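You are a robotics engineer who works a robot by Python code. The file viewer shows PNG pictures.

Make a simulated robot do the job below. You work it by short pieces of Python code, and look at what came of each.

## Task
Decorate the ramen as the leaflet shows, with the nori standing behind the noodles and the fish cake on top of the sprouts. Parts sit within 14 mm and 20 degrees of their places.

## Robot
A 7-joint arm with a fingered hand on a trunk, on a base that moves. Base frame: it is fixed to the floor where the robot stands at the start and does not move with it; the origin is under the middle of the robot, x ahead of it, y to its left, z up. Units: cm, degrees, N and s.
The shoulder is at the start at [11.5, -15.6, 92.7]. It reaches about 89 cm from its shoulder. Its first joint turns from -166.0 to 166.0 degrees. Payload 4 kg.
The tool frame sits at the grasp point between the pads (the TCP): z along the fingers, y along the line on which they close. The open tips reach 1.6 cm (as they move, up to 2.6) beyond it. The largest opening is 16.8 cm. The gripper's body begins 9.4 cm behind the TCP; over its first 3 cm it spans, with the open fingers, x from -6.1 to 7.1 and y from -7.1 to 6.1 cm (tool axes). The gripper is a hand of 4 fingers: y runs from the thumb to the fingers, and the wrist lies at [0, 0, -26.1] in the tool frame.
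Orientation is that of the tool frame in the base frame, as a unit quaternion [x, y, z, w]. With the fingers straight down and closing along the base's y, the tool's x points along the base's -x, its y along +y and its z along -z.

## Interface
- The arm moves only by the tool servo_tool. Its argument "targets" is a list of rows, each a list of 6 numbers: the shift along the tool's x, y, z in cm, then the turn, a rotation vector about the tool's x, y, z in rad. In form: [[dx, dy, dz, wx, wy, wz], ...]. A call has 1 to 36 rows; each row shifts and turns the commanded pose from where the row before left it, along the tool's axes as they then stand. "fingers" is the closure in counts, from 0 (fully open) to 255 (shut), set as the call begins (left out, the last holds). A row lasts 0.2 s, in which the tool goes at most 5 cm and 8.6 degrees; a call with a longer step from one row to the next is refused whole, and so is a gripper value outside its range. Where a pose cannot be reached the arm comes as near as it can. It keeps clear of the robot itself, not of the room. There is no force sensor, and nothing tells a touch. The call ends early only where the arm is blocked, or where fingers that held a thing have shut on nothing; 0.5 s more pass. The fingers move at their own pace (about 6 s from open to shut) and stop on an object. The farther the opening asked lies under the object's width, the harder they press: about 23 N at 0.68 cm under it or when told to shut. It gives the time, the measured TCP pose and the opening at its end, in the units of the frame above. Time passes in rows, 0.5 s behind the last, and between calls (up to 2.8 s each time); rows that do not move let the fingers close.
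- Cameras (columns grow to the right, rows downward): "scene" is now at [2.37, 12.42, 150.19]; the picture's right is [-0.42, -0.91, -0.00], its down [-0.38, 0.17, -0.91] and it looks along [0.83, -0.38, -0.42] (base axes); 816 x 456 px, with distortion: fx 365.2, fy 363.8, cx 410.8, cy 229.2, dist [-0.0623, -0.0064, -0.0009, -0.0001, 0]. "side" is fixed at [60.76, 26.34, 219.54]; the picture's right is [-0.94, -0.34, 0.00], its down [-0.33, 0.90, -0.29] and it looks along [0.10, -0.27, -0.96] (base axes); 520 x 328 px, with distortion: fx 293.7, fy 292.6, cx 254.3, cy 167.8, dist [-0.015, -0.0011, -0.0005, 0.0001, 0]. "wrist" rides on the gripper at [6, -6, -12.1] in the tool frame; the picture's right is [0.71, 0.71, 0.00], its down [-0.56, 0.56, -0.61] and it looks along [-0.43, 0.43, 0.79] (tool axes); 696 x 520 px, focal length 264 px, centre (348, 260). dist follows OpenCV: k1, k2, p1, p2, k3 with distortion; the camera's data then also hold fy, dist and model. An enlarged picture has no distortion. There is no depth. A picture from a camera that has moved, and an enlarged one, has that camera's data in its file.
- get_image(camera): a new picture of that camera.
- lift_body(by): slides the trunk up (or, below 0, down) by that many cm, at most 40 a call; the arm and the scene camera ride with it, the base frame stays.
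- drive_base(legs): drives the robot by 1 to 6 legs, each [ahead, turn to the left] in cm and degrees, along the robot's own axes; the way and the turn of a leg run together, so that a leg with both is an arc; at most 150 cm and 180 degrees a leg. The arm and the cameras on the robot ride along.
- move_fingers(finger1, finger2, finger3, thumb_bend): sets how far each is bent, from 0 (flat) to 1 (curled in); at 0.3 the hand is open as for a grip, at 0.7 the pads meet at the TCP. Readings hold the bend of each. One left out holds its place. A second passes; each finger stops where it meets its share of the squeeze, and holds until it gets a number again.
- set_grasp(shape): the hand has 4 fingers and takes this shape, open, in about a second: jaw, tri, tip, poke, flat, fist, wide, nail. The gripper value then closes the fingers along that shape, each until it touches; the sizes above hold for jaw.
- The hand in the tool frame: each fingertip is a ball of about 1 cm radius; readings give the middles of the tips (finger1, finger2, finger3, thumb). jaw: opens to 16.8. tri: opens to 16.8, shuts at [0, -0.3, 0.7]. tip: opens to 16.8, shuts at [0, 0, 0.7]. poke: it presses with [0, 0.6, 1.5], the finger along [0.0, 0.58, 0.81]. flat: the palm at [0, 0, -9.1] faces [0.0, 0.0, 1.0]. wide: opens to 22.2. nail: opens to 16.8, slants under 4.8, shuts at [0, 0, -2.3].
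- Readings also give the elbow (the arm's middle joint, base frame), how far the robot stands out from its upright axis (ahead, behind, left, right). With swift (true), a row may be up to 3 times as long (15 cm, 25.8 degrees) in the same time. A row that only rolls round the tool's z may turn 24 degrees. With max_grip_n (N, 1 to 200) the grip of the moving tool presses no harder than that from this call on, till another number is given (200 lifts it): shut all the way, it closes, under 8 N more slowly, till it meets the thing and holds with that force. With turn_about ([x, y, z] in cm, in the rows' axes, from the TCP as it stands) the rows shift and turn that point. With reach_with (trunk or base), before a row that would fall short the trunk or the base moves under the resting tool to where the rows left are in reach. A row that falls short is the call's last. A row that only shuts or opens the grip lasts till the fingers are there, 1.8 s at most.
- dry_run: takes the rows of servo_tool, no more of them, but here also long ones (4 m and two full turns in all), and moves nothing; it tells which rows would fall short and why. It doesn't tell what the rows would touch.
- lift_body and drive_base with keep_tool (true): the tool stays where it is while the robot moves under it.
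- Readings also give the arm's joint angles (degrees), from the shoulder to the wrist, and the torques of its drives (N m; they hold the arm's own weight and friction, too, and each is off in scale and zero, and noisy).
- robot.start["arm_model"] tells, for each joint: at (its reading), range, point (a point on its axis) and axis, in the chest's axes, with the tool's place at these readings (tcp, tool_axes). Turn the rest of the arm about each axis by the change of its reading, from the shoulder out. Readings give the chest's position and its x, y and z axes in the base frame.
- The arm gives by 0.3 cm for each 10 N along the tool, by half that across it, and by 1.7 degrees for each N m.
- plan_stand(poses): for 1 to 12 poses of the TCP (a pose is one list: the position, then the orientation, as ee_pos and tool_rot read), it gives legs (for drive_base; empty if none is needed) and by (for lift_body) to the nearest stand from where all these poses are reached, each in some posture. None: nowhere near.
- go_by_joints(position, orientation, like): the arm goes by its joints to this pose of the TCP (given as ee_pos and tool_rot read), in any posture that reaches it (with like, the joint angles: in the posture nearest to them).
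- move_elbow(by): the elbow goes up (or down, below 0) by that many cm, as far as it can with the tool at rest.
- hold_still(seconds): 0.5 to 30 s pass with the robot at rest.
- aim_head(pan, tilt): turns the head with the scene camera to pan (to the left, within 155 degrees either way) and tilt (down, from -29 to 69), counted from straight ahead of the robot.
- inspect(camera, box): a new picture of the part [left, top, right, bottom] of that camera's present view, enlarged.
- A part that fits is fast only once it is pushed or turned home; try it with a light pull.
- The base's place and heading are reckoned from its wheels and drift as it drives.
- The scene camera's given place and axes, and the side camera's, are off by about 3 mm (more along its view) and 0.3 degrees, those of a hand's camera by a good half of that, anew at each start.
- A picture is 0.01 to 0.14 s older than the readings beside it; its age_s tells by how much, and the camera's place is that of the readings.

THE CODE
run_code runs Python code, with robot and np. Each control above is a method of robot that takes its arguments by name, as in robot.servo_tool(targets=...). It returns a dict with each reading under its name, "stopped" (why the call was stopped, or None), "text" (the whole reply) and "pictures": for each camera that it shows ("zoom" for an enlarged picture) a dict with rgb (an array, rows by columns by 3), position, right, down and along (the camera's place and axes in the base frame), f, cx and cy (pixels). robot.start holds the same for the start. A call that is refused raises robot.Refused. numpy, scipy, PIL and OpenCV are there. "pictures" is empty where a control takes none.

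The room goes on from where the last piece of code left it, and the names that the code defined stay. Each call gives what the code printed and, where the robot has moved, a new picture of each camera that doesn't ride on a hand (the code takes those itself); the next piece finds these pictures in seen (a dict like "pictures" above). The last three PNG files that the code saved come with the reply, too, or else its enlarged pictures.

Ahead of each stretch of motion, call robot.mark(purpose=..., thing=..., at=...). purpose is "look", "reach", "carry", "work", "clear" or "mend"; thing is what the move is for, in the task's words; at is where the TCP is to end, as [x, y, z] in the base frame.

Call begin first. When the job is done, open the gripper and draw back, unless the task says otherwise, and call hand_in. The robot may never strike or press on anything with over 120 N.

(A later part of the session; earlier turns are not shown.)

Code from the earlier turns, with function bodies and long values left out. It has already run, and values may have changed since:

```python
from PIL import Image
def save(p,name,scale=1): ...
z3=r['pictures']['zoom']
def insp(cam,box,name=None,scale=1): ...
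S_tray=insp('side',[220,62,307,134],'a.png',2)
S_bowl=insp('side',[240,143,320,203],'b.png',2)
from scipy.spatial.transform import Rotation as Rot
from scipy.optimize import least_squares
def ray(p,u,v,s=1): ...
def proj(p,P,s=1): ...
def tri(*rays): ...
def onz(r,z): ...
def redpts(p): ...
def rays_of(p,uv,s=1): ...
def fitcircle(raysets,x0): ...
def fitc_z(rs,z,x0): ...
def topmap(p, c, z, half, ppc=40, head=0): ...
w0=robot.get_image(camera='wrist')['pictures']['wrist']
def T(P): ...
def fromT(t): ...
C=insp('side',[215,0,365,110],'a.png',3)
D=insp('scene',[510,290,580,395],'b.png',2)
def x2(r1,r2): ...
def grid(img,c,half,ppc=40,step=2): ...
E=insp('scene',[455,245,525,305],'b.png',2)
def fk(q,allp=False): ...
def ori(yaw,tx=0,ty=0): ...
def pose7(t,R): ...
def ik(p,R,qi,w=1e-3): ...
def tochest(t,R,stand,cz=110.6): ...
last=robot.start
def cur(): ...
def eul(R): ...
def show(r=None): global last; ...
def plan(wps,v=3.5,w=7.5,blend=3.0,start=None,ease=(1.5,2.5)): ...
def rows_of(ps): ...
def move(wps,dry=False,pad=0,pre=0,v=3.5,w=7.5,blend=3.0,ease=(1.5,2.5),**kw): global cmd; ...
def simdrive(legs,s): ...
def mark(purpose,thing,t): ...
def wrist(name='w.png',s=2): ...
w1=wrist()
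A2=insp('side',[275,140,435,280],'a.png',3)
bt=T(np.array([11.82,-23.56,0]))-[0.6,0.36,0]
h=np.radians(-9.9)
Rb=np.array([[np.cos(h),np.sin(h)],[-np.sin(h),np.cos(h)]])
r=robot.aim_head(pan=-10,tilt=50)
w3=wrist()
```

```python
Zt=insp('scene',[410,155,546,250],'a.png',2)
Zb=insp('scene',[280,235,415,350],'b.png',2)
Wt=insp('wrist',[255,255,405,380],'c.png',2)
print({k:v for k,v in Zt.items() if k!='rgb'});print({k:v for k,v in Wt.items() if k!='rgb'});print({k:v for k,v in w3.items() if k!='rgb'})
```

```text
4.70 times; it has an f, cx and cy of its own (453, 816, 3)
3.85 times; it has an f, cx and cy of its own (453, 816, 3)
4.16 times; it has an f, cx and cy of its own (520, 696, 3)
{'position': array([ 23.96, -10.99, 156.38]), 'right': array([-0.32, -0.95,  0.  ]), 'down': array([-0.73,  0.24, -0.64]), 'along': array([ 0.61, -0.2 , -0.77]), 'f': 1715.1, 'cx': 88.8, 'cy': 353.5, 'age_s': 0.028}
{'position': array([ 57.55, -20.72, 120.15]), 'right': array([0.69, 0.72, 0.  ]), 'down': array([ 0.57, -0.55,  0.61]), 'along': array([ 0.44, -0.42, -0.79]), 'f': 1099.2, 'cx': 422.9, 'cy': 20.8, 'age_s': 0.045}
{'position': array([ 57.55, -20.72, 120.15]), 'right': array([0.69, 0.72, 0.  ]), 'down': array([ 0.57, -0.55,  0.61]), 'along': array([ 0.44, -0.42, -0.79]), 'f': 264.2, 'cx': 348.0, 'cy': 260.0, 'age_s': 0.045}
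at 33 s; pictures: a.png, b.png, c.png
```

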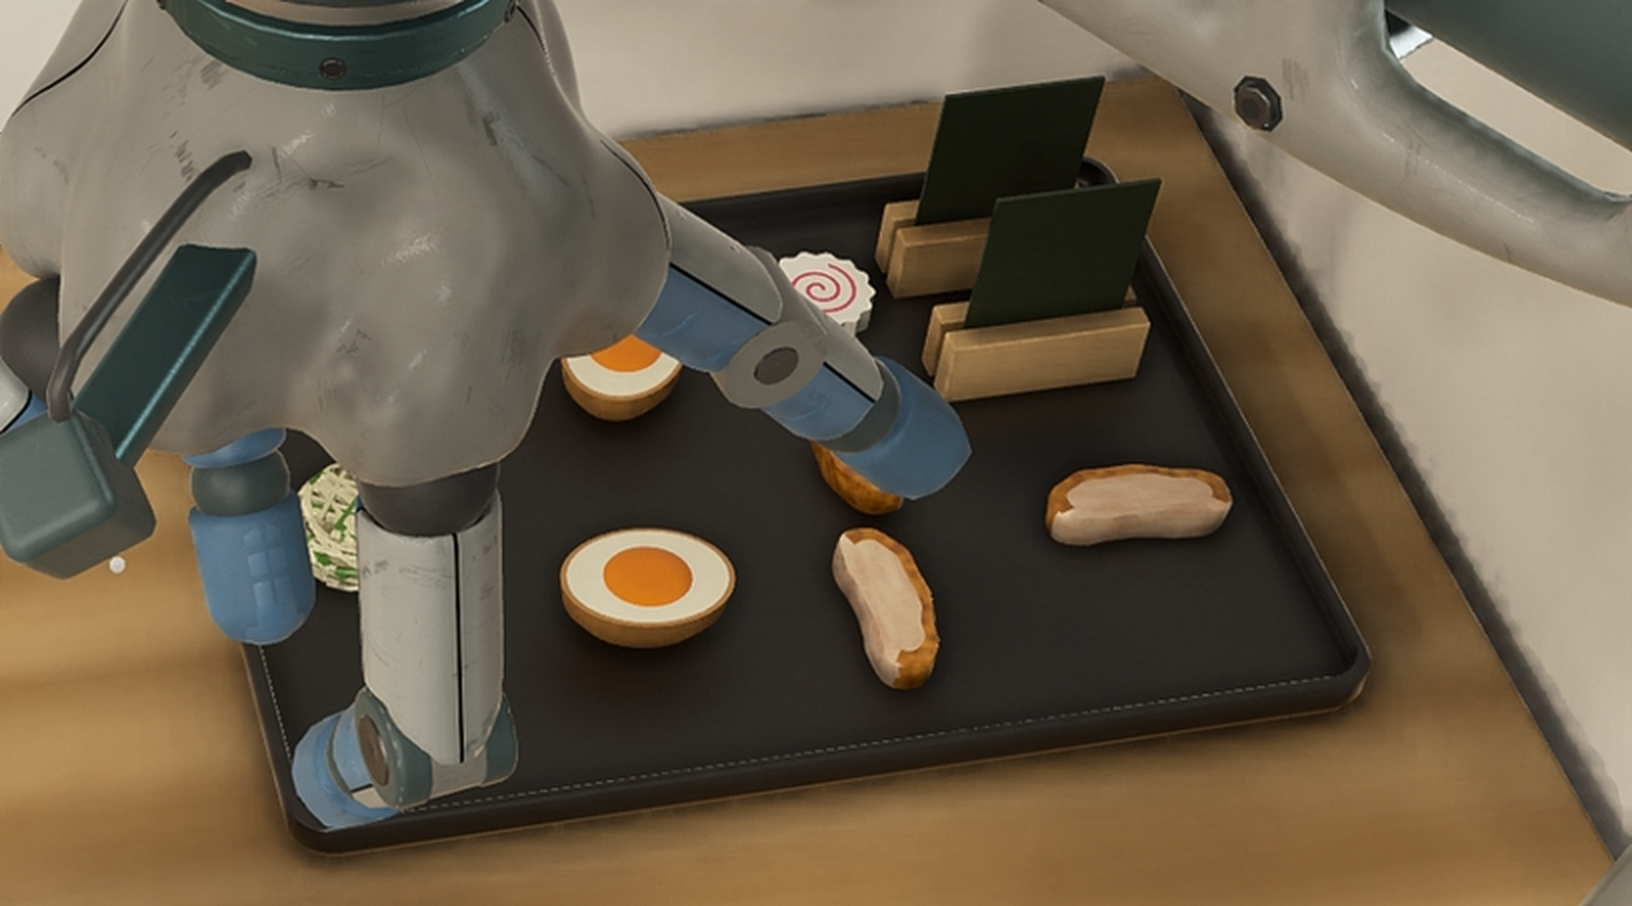

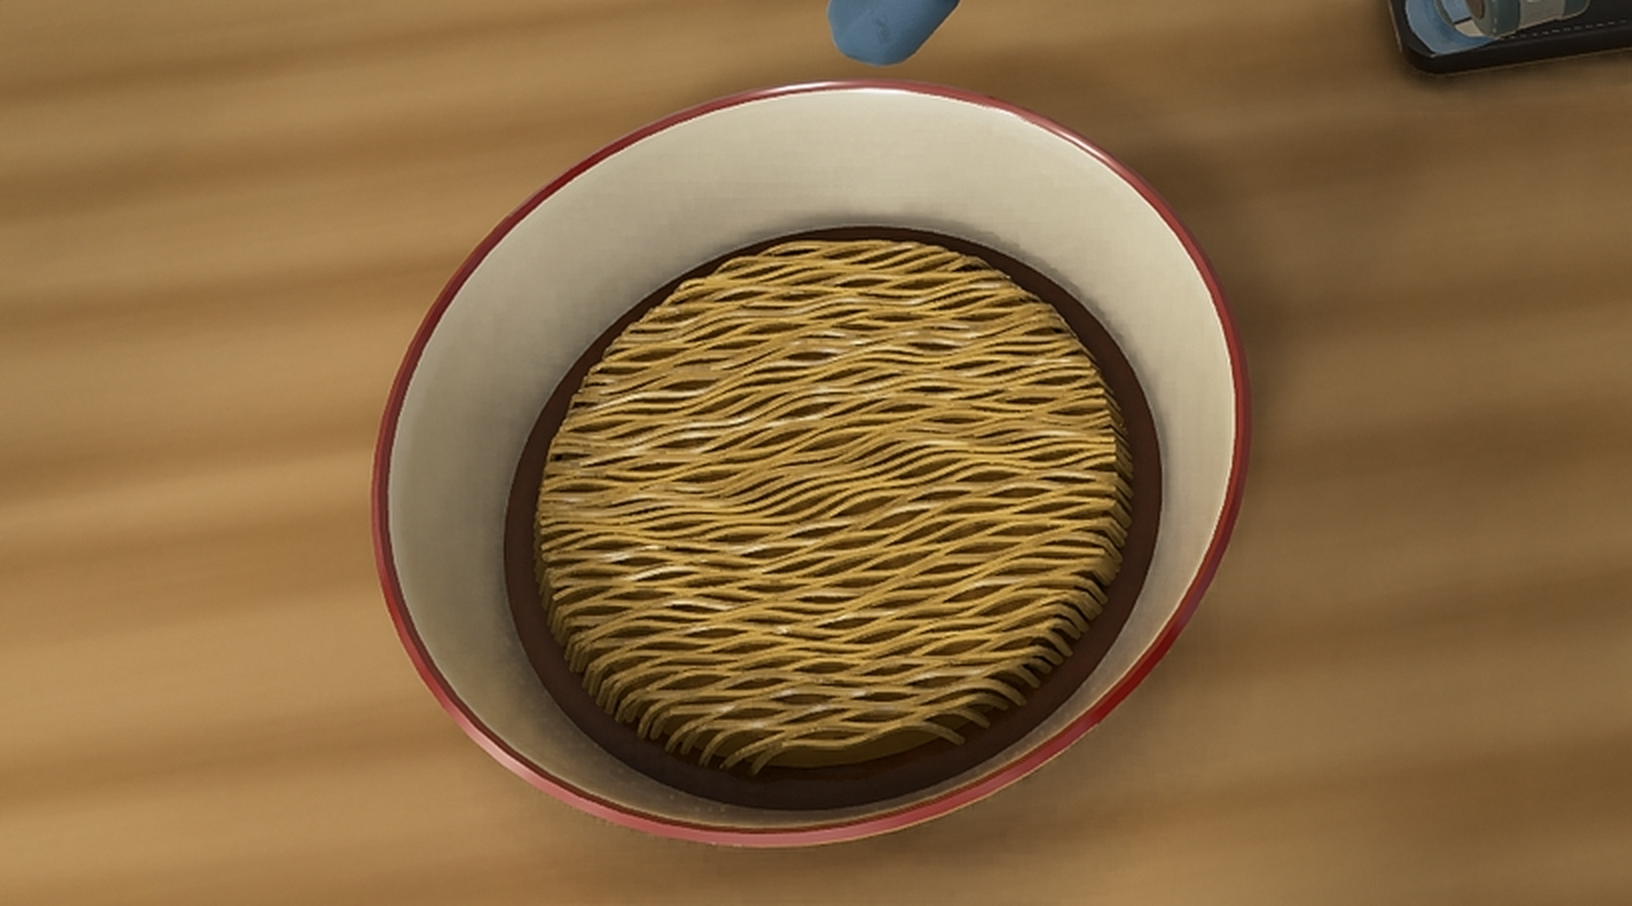

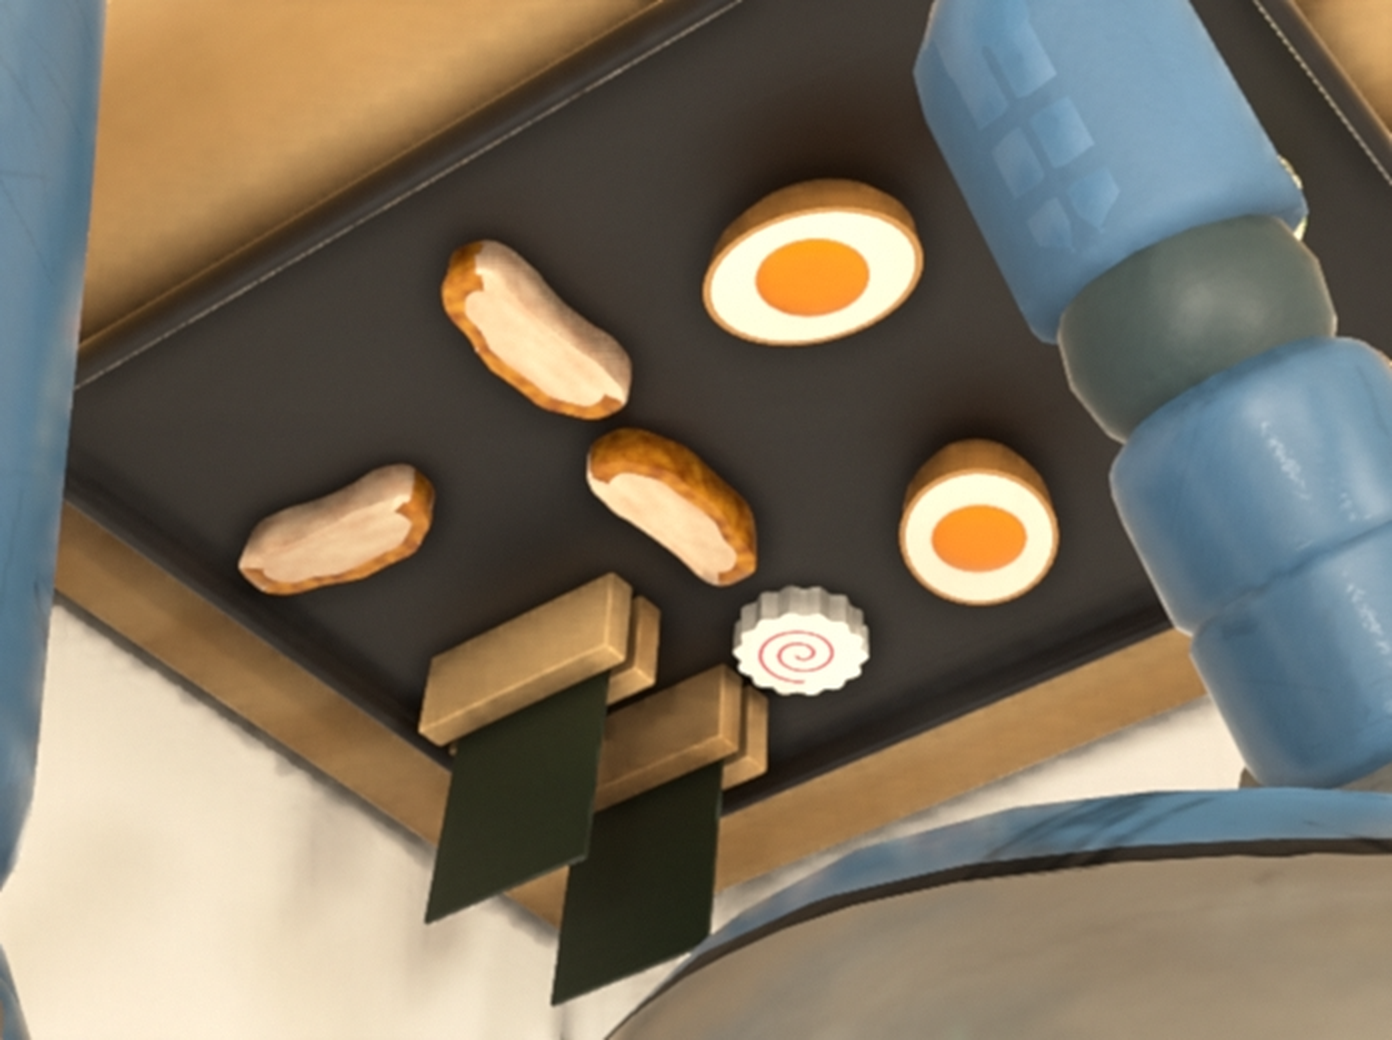

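```python
Wb=insp('wrist',[340,0,600,180]); 
PICS={}  # name -> (pic, cam, epoch, posegroup)
def reg(n,p,cam,ep,g): PICS[n]=(p,cam,ep,g)
reg('E',E,'scene',0,'s0');reg('z3',z3,'scene',0,'s0');reg('D',D,'scene',0,'s0');reg('St',S_tray,'side',0,None);reg('Sb',S_bowl,'side',0,None);reg('C',C,'side',0,None)
reg('Zt',Zt,'scene',1,'s1');reg('Zb',Zb,'scene',1,'s1');reg('Wt',Wt,'wrist',1,'w3');reg('Wb',Wb,'wrist',1,'w3');reg('w3',w3,'wrist',1,'w3');reg('w1',w1,'wrist',0,'w1');reg('w0',w0,'wrist',0,'w0')
OBS=[]
def ob(lm,pic,u,v,s=2): OBS.append((lm,pic,ray(PICS[pic][0],u,v,s)[1],max(0.7/PICS[pic][0]['f'],0.0005)))
for lm,d in {'fish':dict(E=(667,397),St=(455,217),Zt=(820,287),Wt=(801,653),w0=(55,543)),
 'eggA':dict(E=(438,453),St=(432,315),Wt=(979,538),w1=(892,637),w0=(132,582)),
 'eggB':dict(E=(540,689),St=(558,408),Zt=(648,577),Wt=(812,276),w1=(854,581)),
 'n1L':dict(E=(797,118),St=(469,104),Zt=(946,95),Wt=(709,941)),'n1R':dict(E=(989,89),St=(511,43),Zt=(1105,76),Wt=(552,1004)),
 'n2L':dict(E=(895,211),St=(541,140),Zt=(997,200),Wt=(585,858)),'n2R':dict(E=(1092,181),St=(582,75),Zt=(1161,179),Wt=(425,922)),
 'r2R':dict(E=(1105,388),St=(592,125),Zt=(1150,322),Wt=(419,733)),'r2L':dict(E=(863,426),St=(545,203),Zt=(953,346),Wt=(607,645)),'r2Lb':dict(E=(858,511),St=(543,225),Zt=(945,402),Wt=(612,573)),
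 'tFR':dict(D=(1443,615),w3=(136,397))}.items():
    for k,uv in d.items(): ob(lm,k,*uv)
ob('tFR','C',1303,920,3)
CIRC=[]
def rimobs(pic,n=40,box=None):
    p=PICS[pic][0];m=redpts(p);uv=np.argwhere(m)[:,::-1]
    uv=uv[np.random.RandomState(0).permutation(len(uv))[:600]]
    rs=[ray(p,*x) for x in uv];P=np.array([onz(r,93.05) for r in rs]);c=np.array([62.95,-11.25])+(np.array([0.6,0.3]) if PICS[pic][2] else 0)
    d=P[:,:2]-c;k=abs(np.hypot(*d.T)-11.05)<0.8;ang=np.degrees(np.arctan2(d[:,1],d[:,0]))
    cnt=0
    for a in range(-180,180,12):
        kk=k&(ang>=a)&(ang<a+12)
        if kk.sum()>=4:
            rr=np.hypot(*d[kk].T).mean();am=np.radians(ang[kk].mean());Q=np.r_[c+rr*np.array([np.cos(am),np.sin(am)]),93.05]-p['position']
            CIRC.append((pic,Q/np.linalg.norm(Q)));cnt+=1
    print(pic,cnt)
for k in('z3','Sb','Zb','Wb'): rimobs(k)
KNOWN=[] # (pic, dir, point in odom frame, sigma cm)
def corr(p,cam,ep,g,X):
    Rc=np.stack([p['right'],p['down'],p['along']],1);m=X[cam]
    Rw=Rot.from_rotvec(Rc@m[3:]).as_matrix();o=np.array(p['position'])+Rc@m[:3]
    if g and ('g'+g) in X:
        n=X['g'+g];Rn=Rot.from_rotvec(n[3:]).as_matrix();Rw=Rn@Rw;o=o+n[:3]
    if ep==0:
        d=X['drift'];Rd=Rot.from_euler('z',d[2]).as_matrix();c=np.array([70,-30,0]);o=Rd@(o-c)+c+[d[0],d[1],0];Rw=Rd@Rw
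    return o,Rw
def BA():
    global X
    spec={'scene':np.r_[0.25,0.25,0.45,[0.004]*3],'side':np.r_[0.25,0.25,0.45,[0.004]*3],'wrist':np.r_[0.13,0.13,0.22,[0.0023]*3],'drift':np.array([2,2,0.02])}
    for n,(p,cam,ep,g) in PICS.items():
        if g: spec['g'+g]=np.r_[[0.04]*3,[0.0012 if cam=='wrist' else 0.0006]*3]
    lms=sorted({o[0] for o in OBS});x0={k:np.zeros(len(v)) for k,v in spec.items()}
    for l in lms: x0[l]=tri(*[(np.array(PICS[o[1]][0]['position']),o[2]) for o in OBS if o[0]==l])[0]
    x0['rim']=np.array([63.5,-11,93.05,11.04]);keys=list(x0);idx=np.cumsum([0]+[len(x0[k]) for k in keys])
    def un(x): return {k:x[idx[i]:idx[i+1]] for i,k in enumerate(keys)}
    def f(x,verb=False):
        X=un(x);res=[X[k]/s for k,s in spec.items()];cc={n:corr(*v,X) for n,v in PICS.items()}
        for lm,pic,d,s in OBS:
            o,Rw=cc[pic];v=X[lm]-o;e=np.cross(v/np.linalg.norm(v),Rw@d)/s;res.append(e)
            if verb and np.linalg.norm(e)>2: print('  out',lm,pic,np.linalg.norm(e).round(1),(np.linalg.norm(e)*s*np.linalg.norm(v)).round(2))
        for pic,d in CIRC:
            o,Rw=cc[pic];P=onz((o,Rw@d),X['rim'][2]);res.append([(np.hypot(*(P[:2]-X['rim'][:2]))-X['rim'][3])/0.1])
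        for pic,d,P,s in KNOWN:
            o,Rw=cc[pic];res.append(np.cross(P-o,Rw@d)/s)
        return np.concatenate(res)
    s=least_squares(f,np.concatenate([x0[k] for k in keys]),loss='soft_l1',f_scale=2,x_scale='jac');X=un(s.x);f(s.x,True)
    cov=np.linalg.inv(s.jac.T@s.jac);sd=un(np.sqrt(np.diag(cov)))
    for k in('scene','side','wrist'): print(k,X[k][:3],np.degrees(X[k][3:]))
    print('drift',X['drift'][:2],np.degrees(X['drift'][2]))
    for l in lms: print(l,T(X[l]),sd[l])
    print('rim',T(X['rim'][:3]),X['rim'][3],sd['rim'])
BA()
def fix(p,cam,g=None,ep=None):
    o,Rw=corr(p,cam,(0 if cam=='side' else 1) if ep is None else ep,g,X);q=dict(p);q['position']=o
    for k in('right','down','along'): q[k]=Rw@np.array(p[k])
    return q
```

```text
2.68 times; it has an f, cx and cy of its own (520, 696, 3)
z3 29
Sb 24
Zb 21
Wb 7
scene [-0.05 -0.38  0.23] [ 0.   -0.06  0.06]
side [-0.04  0.05 -0.06] [-0.1  -0.08 -0.05]
wrist [-0.03 -0.03  0.06] [-0.02  0.07  0.02]
drift [0.66 0.29] 0.09946079857365758
eggA [ 94.49 -32.49  87.15] [0.2  0.17 0.29]
eggB [ 85.52 -30.78  87.13] [0.17 0.16 0.29]
fish [ 96.69 -39.16  86.14] [0.21 0.19 0.3 ]
n1L [ 97.51 -42.26  92.4 ] [0.2  0.21 0.28]
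n1R [ 97.35 -46.91  92.53] [0.2  0.22 0.28]
n2L [ 92.84 -42.16  92.59] [0.19 0.2  0.27]
n2R [ 92.87 -46.95  92.53] [0.18 0.22 0.28]
r2L [ 92.18 -41.55  87.62] [0.19 0.2  0.3 ]
r2Lb [ 92.22 -41.68  85.37] [0.19 0.2  0.31]
r2R [ 92.19 -47.5   87.61] [0.19 0.22 0.3 ]
tFR [ 50.22 -54.09  84.75] [0.15 0.22 0.31]
rim [64.6  -1.18 93.55] 10.975043097624773 [0.13 0.12 0.24 0.04]
at 33 s; pictures: 055_zoom.png
```

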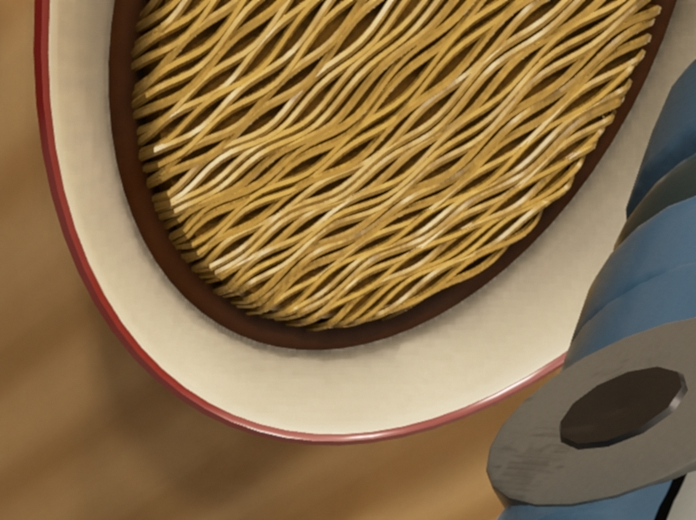

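```python
mark('reach','nori',(92.85,-44.55,92.0))
r=robot.move_fingers(finger3=0.44);show(r)
cmd=None
wp=[((92.85,-44.55,101),ori(0)),((92.85,-44.55,96.3),ori(0))]
ps=move(wp,dry=True,blend=6)
```

```text
t 34.2 stop None | T [ 66.8  -16.97 108.04] ori [ 9.96 -0.   -0.16] gap 11.24 fingers bend [0.05, 0.64, 0.17, 0.64]
  q [23.8, -52.5, -15.9, 118.6, -0.6, 77.2, 19.3] trunk [-59.1, -0.1] base [20.09, -25.49, -8.5]
  tips [[12.49, 0.05, -1.35], [-0.02, 2.3, 0.66], [-11.01, 0.03, -0.04], [-0.01, -2.24, 0.64]] tq [-0.21, -0.43, -4.02, -6.52, 0.0, -0.06, -0.09]
14 rows
every row is in reach
fingertips at the last pose, as now bent (base frame): [[87.1, -45.6, 97.6], [87.4, -58.2, 95.6], [83.6, -68.6, 96.4], [83.0, -57.5, 95.6]]
at 34 s; pictures: scene, side
```

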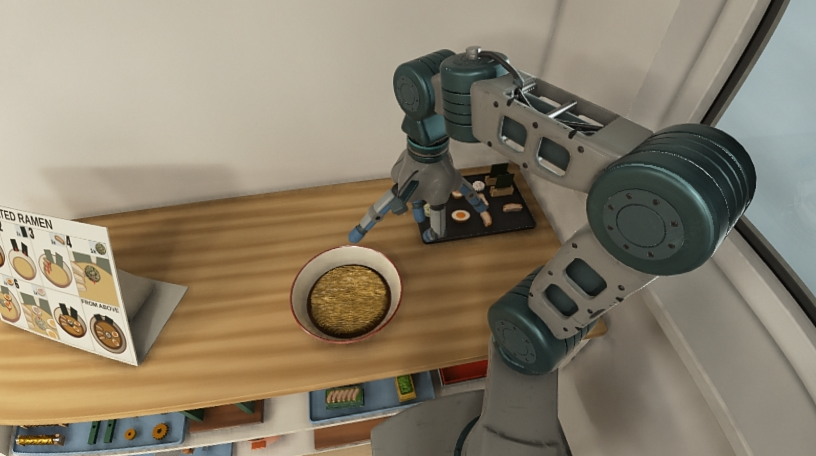

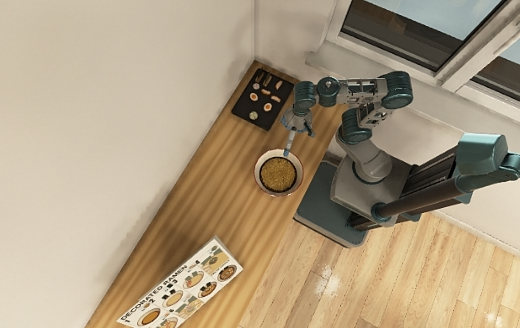

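```python
r=move([((91.5,-41,98.5),ori(0))],v=3.2)
w4=wrist()
```

```text
13 rows
t 38.0 stop None | T [ 91.4  -41.07  98.59] ori [-0.1  -0.07 -0.09] gap 11.24 fingers bend [0.05, 0.64, 0.37, 0.64]
  q [30.6, -18.3, 40.6, 63.7, -0.6, 75.5, -11.6] trunk [-59.1, -0.1] base [20.09, -25.49, -8.5]
  tips [[12.49, 0.05, -1.35], [-0.02, 2.3, 0.66], [-7.94, 0.0, 0.85], [-0.01, -2.24, 0.64]] tq [-0.18, -0.42, -14.72, -6.5, -0.03, -0.05, -0.07]
  err [-0.1  -0.07  0.09]
at 38 s; pictures: scene, side, w.png
```

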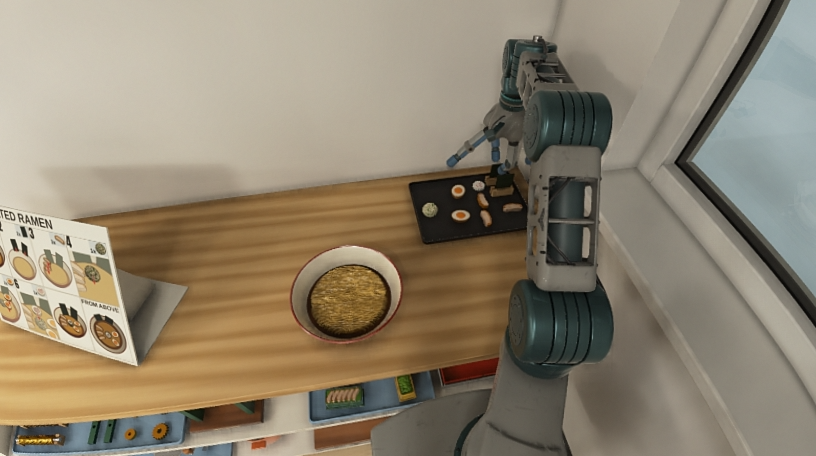

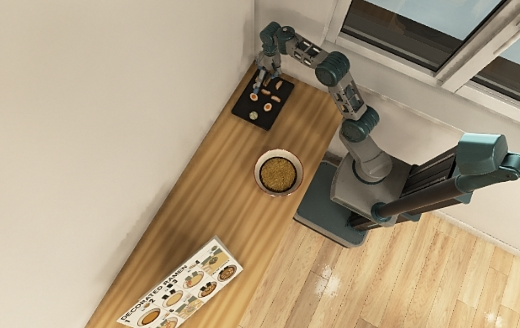

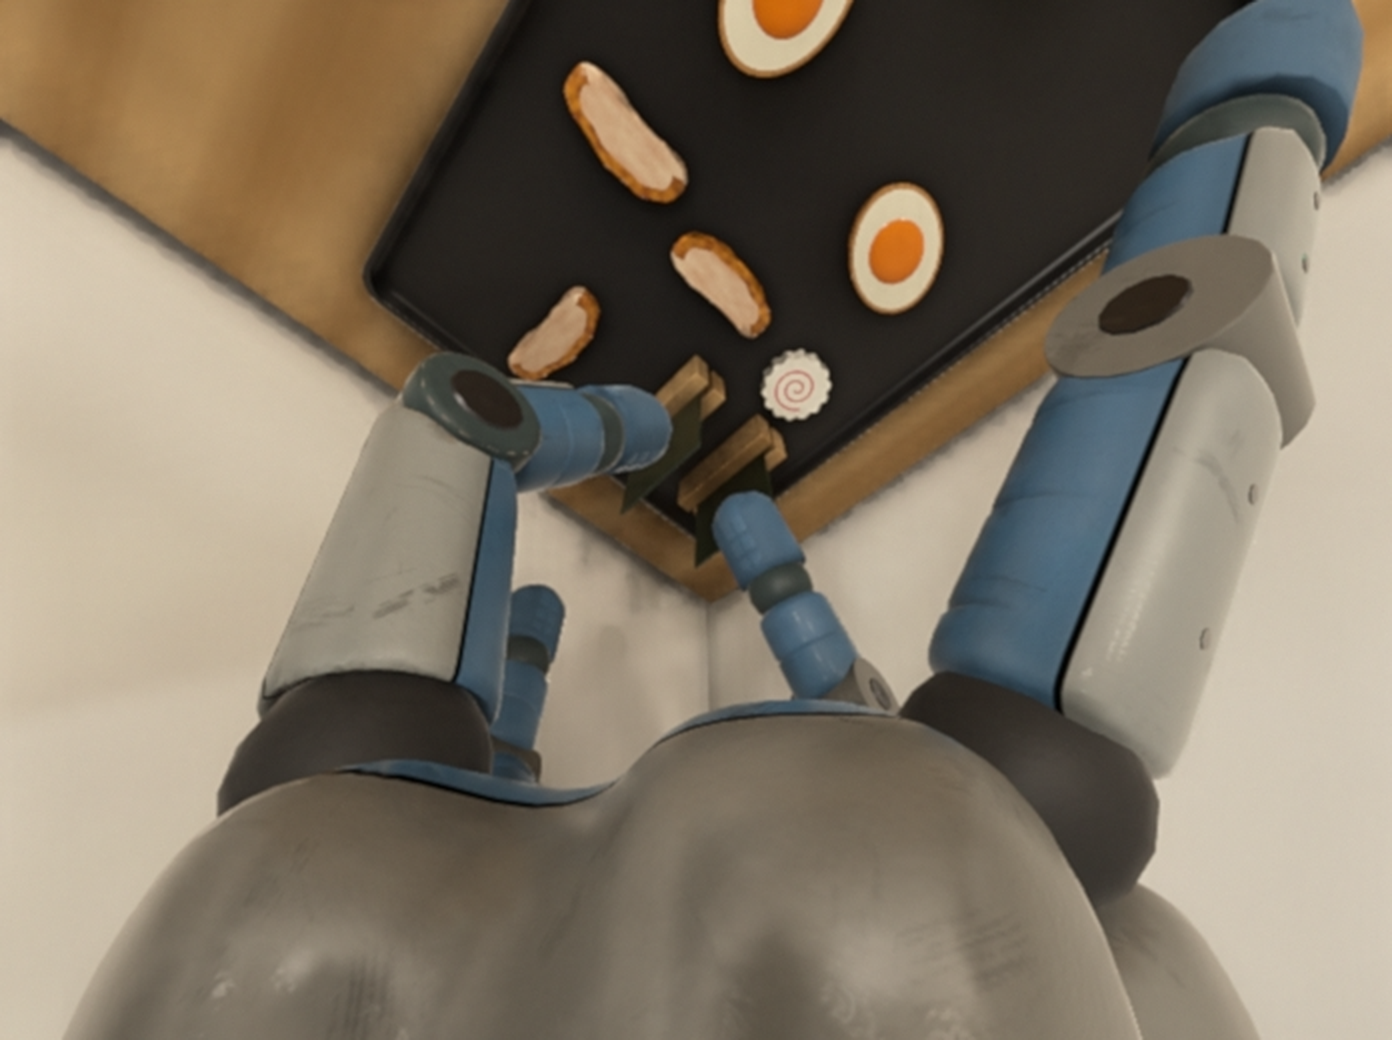

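```python
W4a=insp('wrist',[280,150,440,290],'a.png',2)
W4b=insp('wrist',[240,10,490,200],'b.png',2)
Zt2=insp('scene',[415,140,530,235],'c.png',2)
rr=robot.get_image(camera='wrist');print(rr['text'],rr.keys())
```

```text
3.71 times; it has an f, cx and cy of its own (520, 696, 3)
2.74 times; it has an f, cx and cy of its own (520, 696, 3)
4.70 times; it has an f, cx and cy of its own (453, 816, 3)
taken dict_keys(['stopped', 'text', 'taken', 'pictures'])
at 38 s; pictures: a.png, b.png, c.png
```

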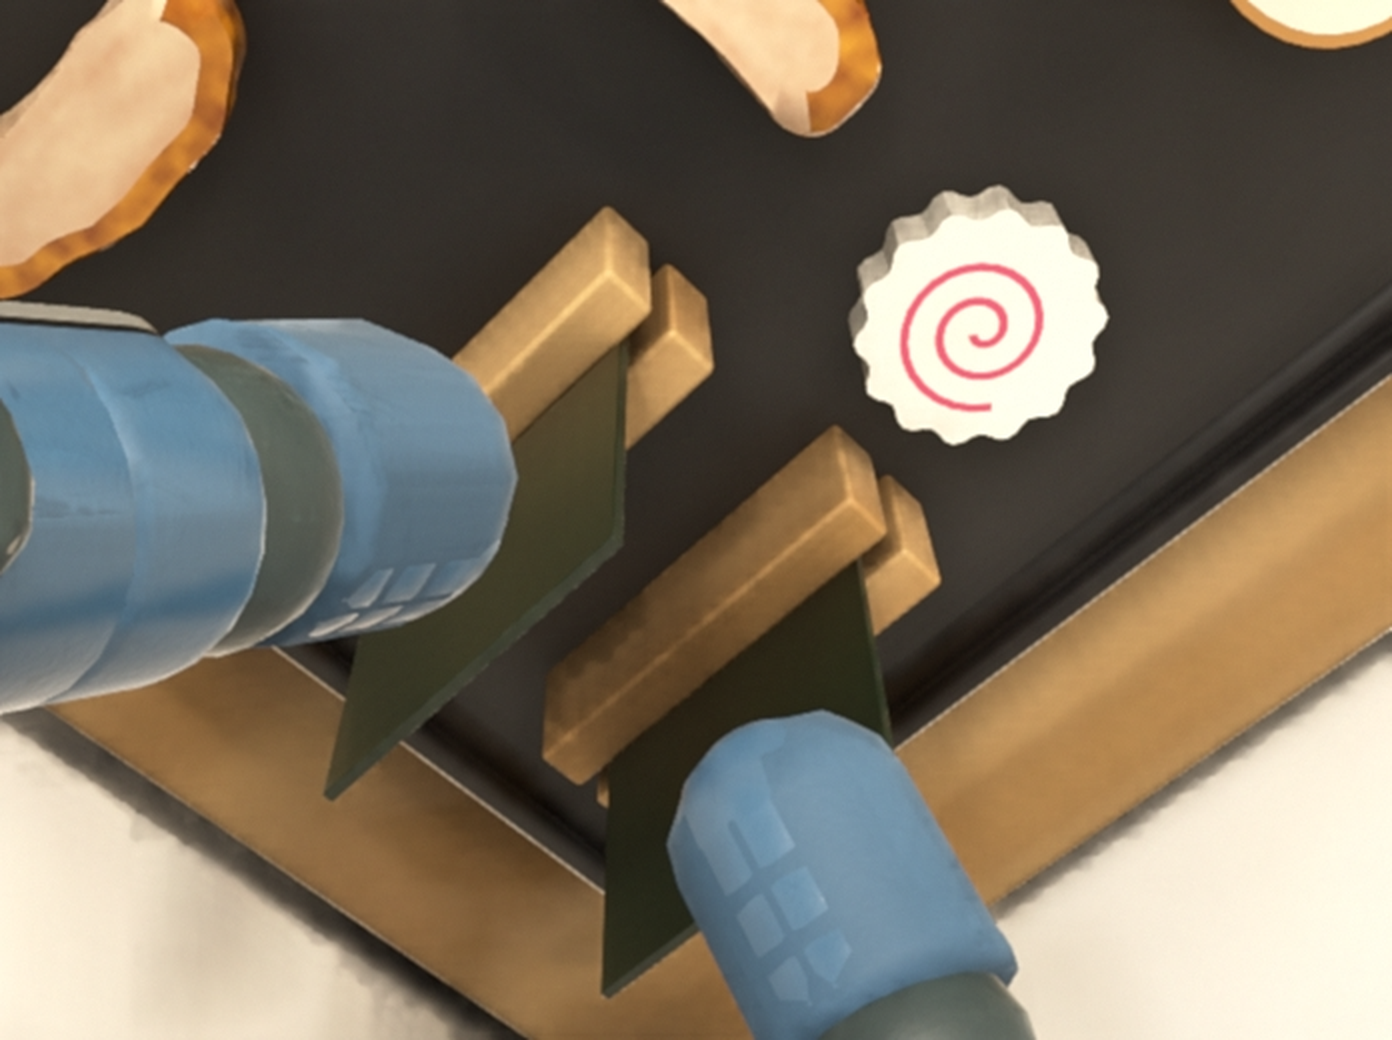

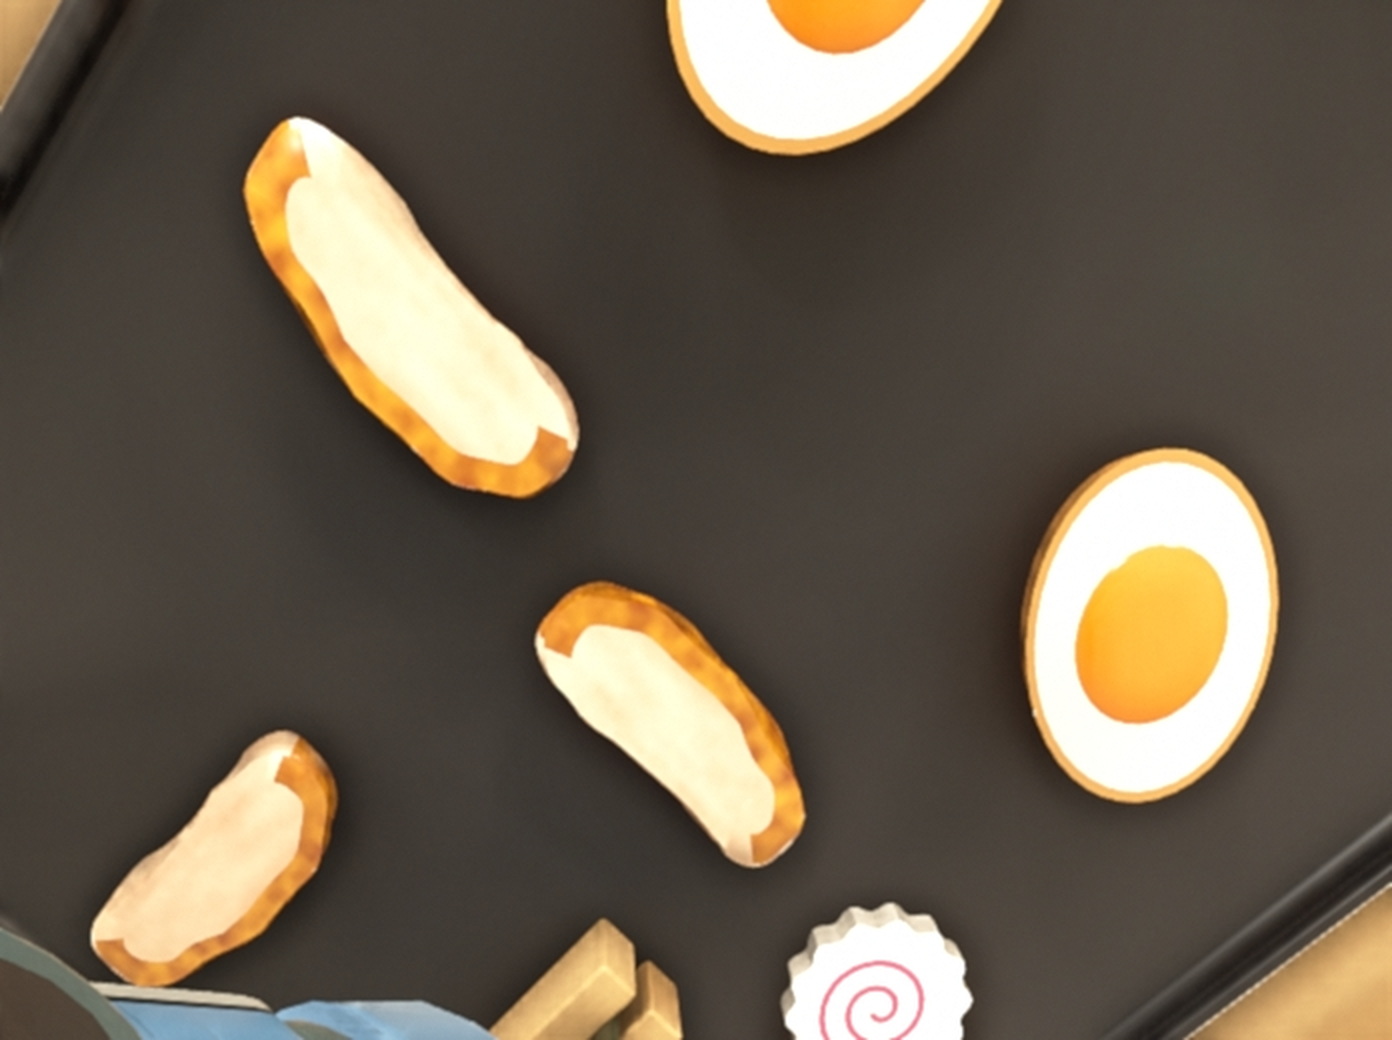

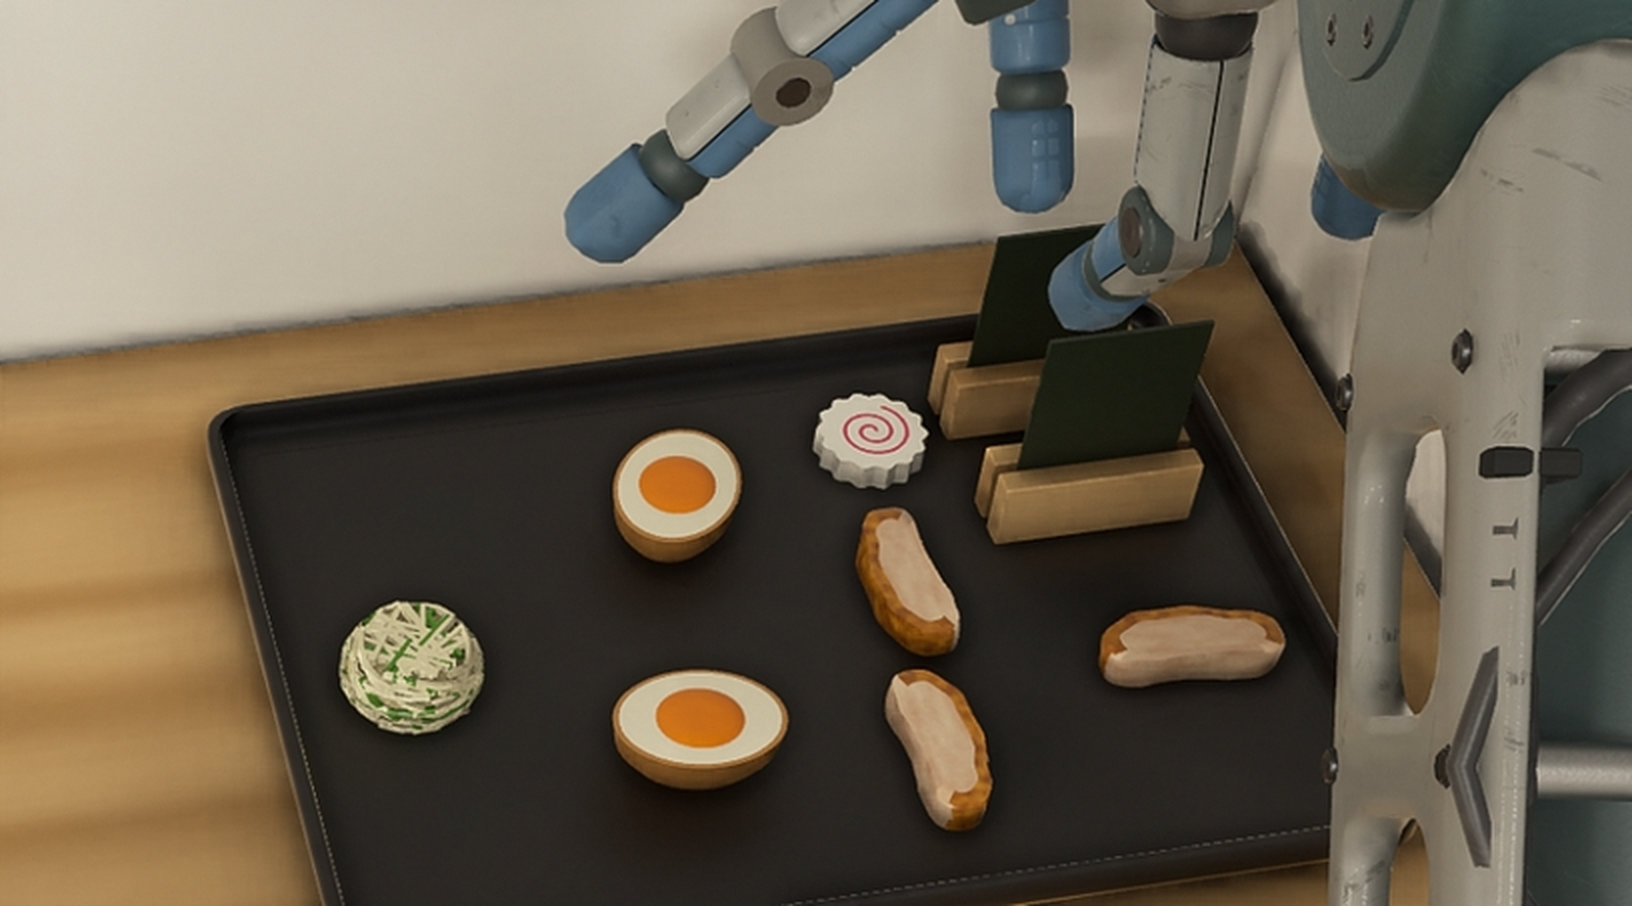

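```python
reg('W4a',W4a,'wrist',1,'w4');reg('W4b',W4b,'wrist',1,'w4');reg('Zt2',Zt2,'scene',1,'s1')
for lm,d in {'fish':dict(W4a=(979,330),Zt2=(872,429)),'eggA':dict(W4b=(1151,638),Zt2=(677,485)),'eggB':dict(Zt2=(700,718)),
 'n2L':dict(W4a=(619,540)),'n2R':dict(W4a=(330,796)),'n1R':dict(W4a=(606,993)),'r2L':dict(W4a=(609,274)),'r2Lb':dict(W4a=(607,206)),
 'spiral':dict(W4a=(990,407),Wt=(803,682),Zt2=(881,405),E=(672,372)),
 'r1L':dict(W4a=(849,496),Wt=(724,736),Zt=(901,239),E=(768,330)),'r1Lb':dict(W4a=(836,426),Wt=(726,664),Zt=(895,298),E=(760,409)),
 'pC1':dict(W4b=(310,177),Wt=(482,289),Zt=(902,651),E=(893,755)),'pC2':dict(W4b=(540,427),Wt=(605,395),Zt=(853,545),E=(794,650)),
 'pB1':dict(W4b=(571,657),Wt=(607,484),Zt2=(945,616),E=(823,576)),'pA1':dict(W4b=(276,780),Wt=(397,511),Zt=(1073,507),E=(1064,594))}.items():
    for k,uv in d.items(): ob(lm,k,*uv)
def tool2w(v,r=None):
    r=r or last; return np.array(r['ee_pos'])+Rot.from_quat(r['tool_rot']).apply(v)
BA()
from PIL import ImageDraw
def drawtips(p,cam,name,s=2,g=None,extra=[]):
    q=fix(p,cam,g);im=Image.fromarray(p['rgb']).resize((p['rgb'].shape[1]*s,p['rgb'].shape[0]*s),Image.LANCZOS);d=ImageDraw.Draw(im)
    for t in last['fingertips']:
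        P=tool2w(t);o=q['position'];n=(P-o)/np.linalg.norm(P-o);a=np.cross(n,[0,0.1,1]);a/=np.linalg.norm(a);b=np.cross(n,a)
        th=np.linspace(0,2*np.pi,40);uv=proj(q,P+np.outer(np.cos(th),a)+np.outer(np.sin(th),b),s);d.line([tuple(x) for x in uv],fill=(255,0,0))
    for L in extra: d.line([tuple(x) for x in proj(q,np.array([fromT(t) for t in L]),s)],fill=(0,255,0))
    im.save(name)
drawtips(W4a,'wrist','a.png');drawtips(Zt2,'scene','b.png',g='s1')
ctr=fromT([89.5,-36,0])
t1=grid(topmap(fix(w4,'wrist','w4'),ctr,86.6,16,30,-8.5),ctr,16,30);t2=grid(topmap(fix(S_tray,'side'),ctr,86.6,16,30,-8.5),ctr,16,30)
Image.fromarray(np.hstack([t1,t2])).save('c.png')
```

```text
out r1L Zt 3.3 0.17
scene [-0.05 -0.51  0.09] [-0.01 -0.    0.11]
side [-0.03  0.09 -0.25] [-0.07 -0.05 -0.03]
wrist [-0.05 -0.09  0.07] [-0.13  0.02  0.08]
drift [0.73 0.24] 0.09352489317172523
eggA [ 94.5  -32.62  87.23] [0.13 0.12 0.2 ]
eggB [ 85.55 -30.91  87.19] [0.14 0.13 0.22]
fish [ 96.71 -39.31  86.24] [0.13 0.12 0.21]
n1L [ 97.56 -42.45  92.45] [0.16 0.15 0.21]
n1R [ 97.46 -47.14  92.56] [0.14 0.15 0.21]
n2L [ 92.89 -42.34  92.64] [0.13 0.12 0.2 ]
n2R [ 92.95 -47.17  92.55] [0.13 0.14 0.2 ]
pA1 [ 86.6  -43.6   86.51] [0.12 0.12 0.2 ]
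pB1 [ 88.68 -38.97  86.53] [0.12 0.12 0.2 ]
pC1 [ 82.34 -37.25  86.47] [0.12 0.11 0.19]
pC2 [ 86.32 -37.13  86.52] [0.12 0.11 0.19]
r1L [ 96.7  -41.72  87.63] [0.14 0.13 0.21]
r1Lb [ 96.8  -41.79  85.41] [0.14 0.13 0.21]
r2L [ 92.26 -41.8   87.62] [0.13 0.12 0.2 ]
r2Lb [ 92.22 -41.81  85.46] [0.13 0.12 0.2 ]
r2R [ 92.22 -47.7   87.66] [0.15 0.16 0.22]
spiral [ 97.69 -39.91  86.24] [0.14 0.13 0.21]
tFR [ 50.2  -54.23  84.78] [0.13 0.19 0.25]
rim [64.61 -1.25 93.68] 10.9800874455168 [0.12 0.12 0.19 0.03]
at 38 s; pictures: a.png, b.png, c.png
```

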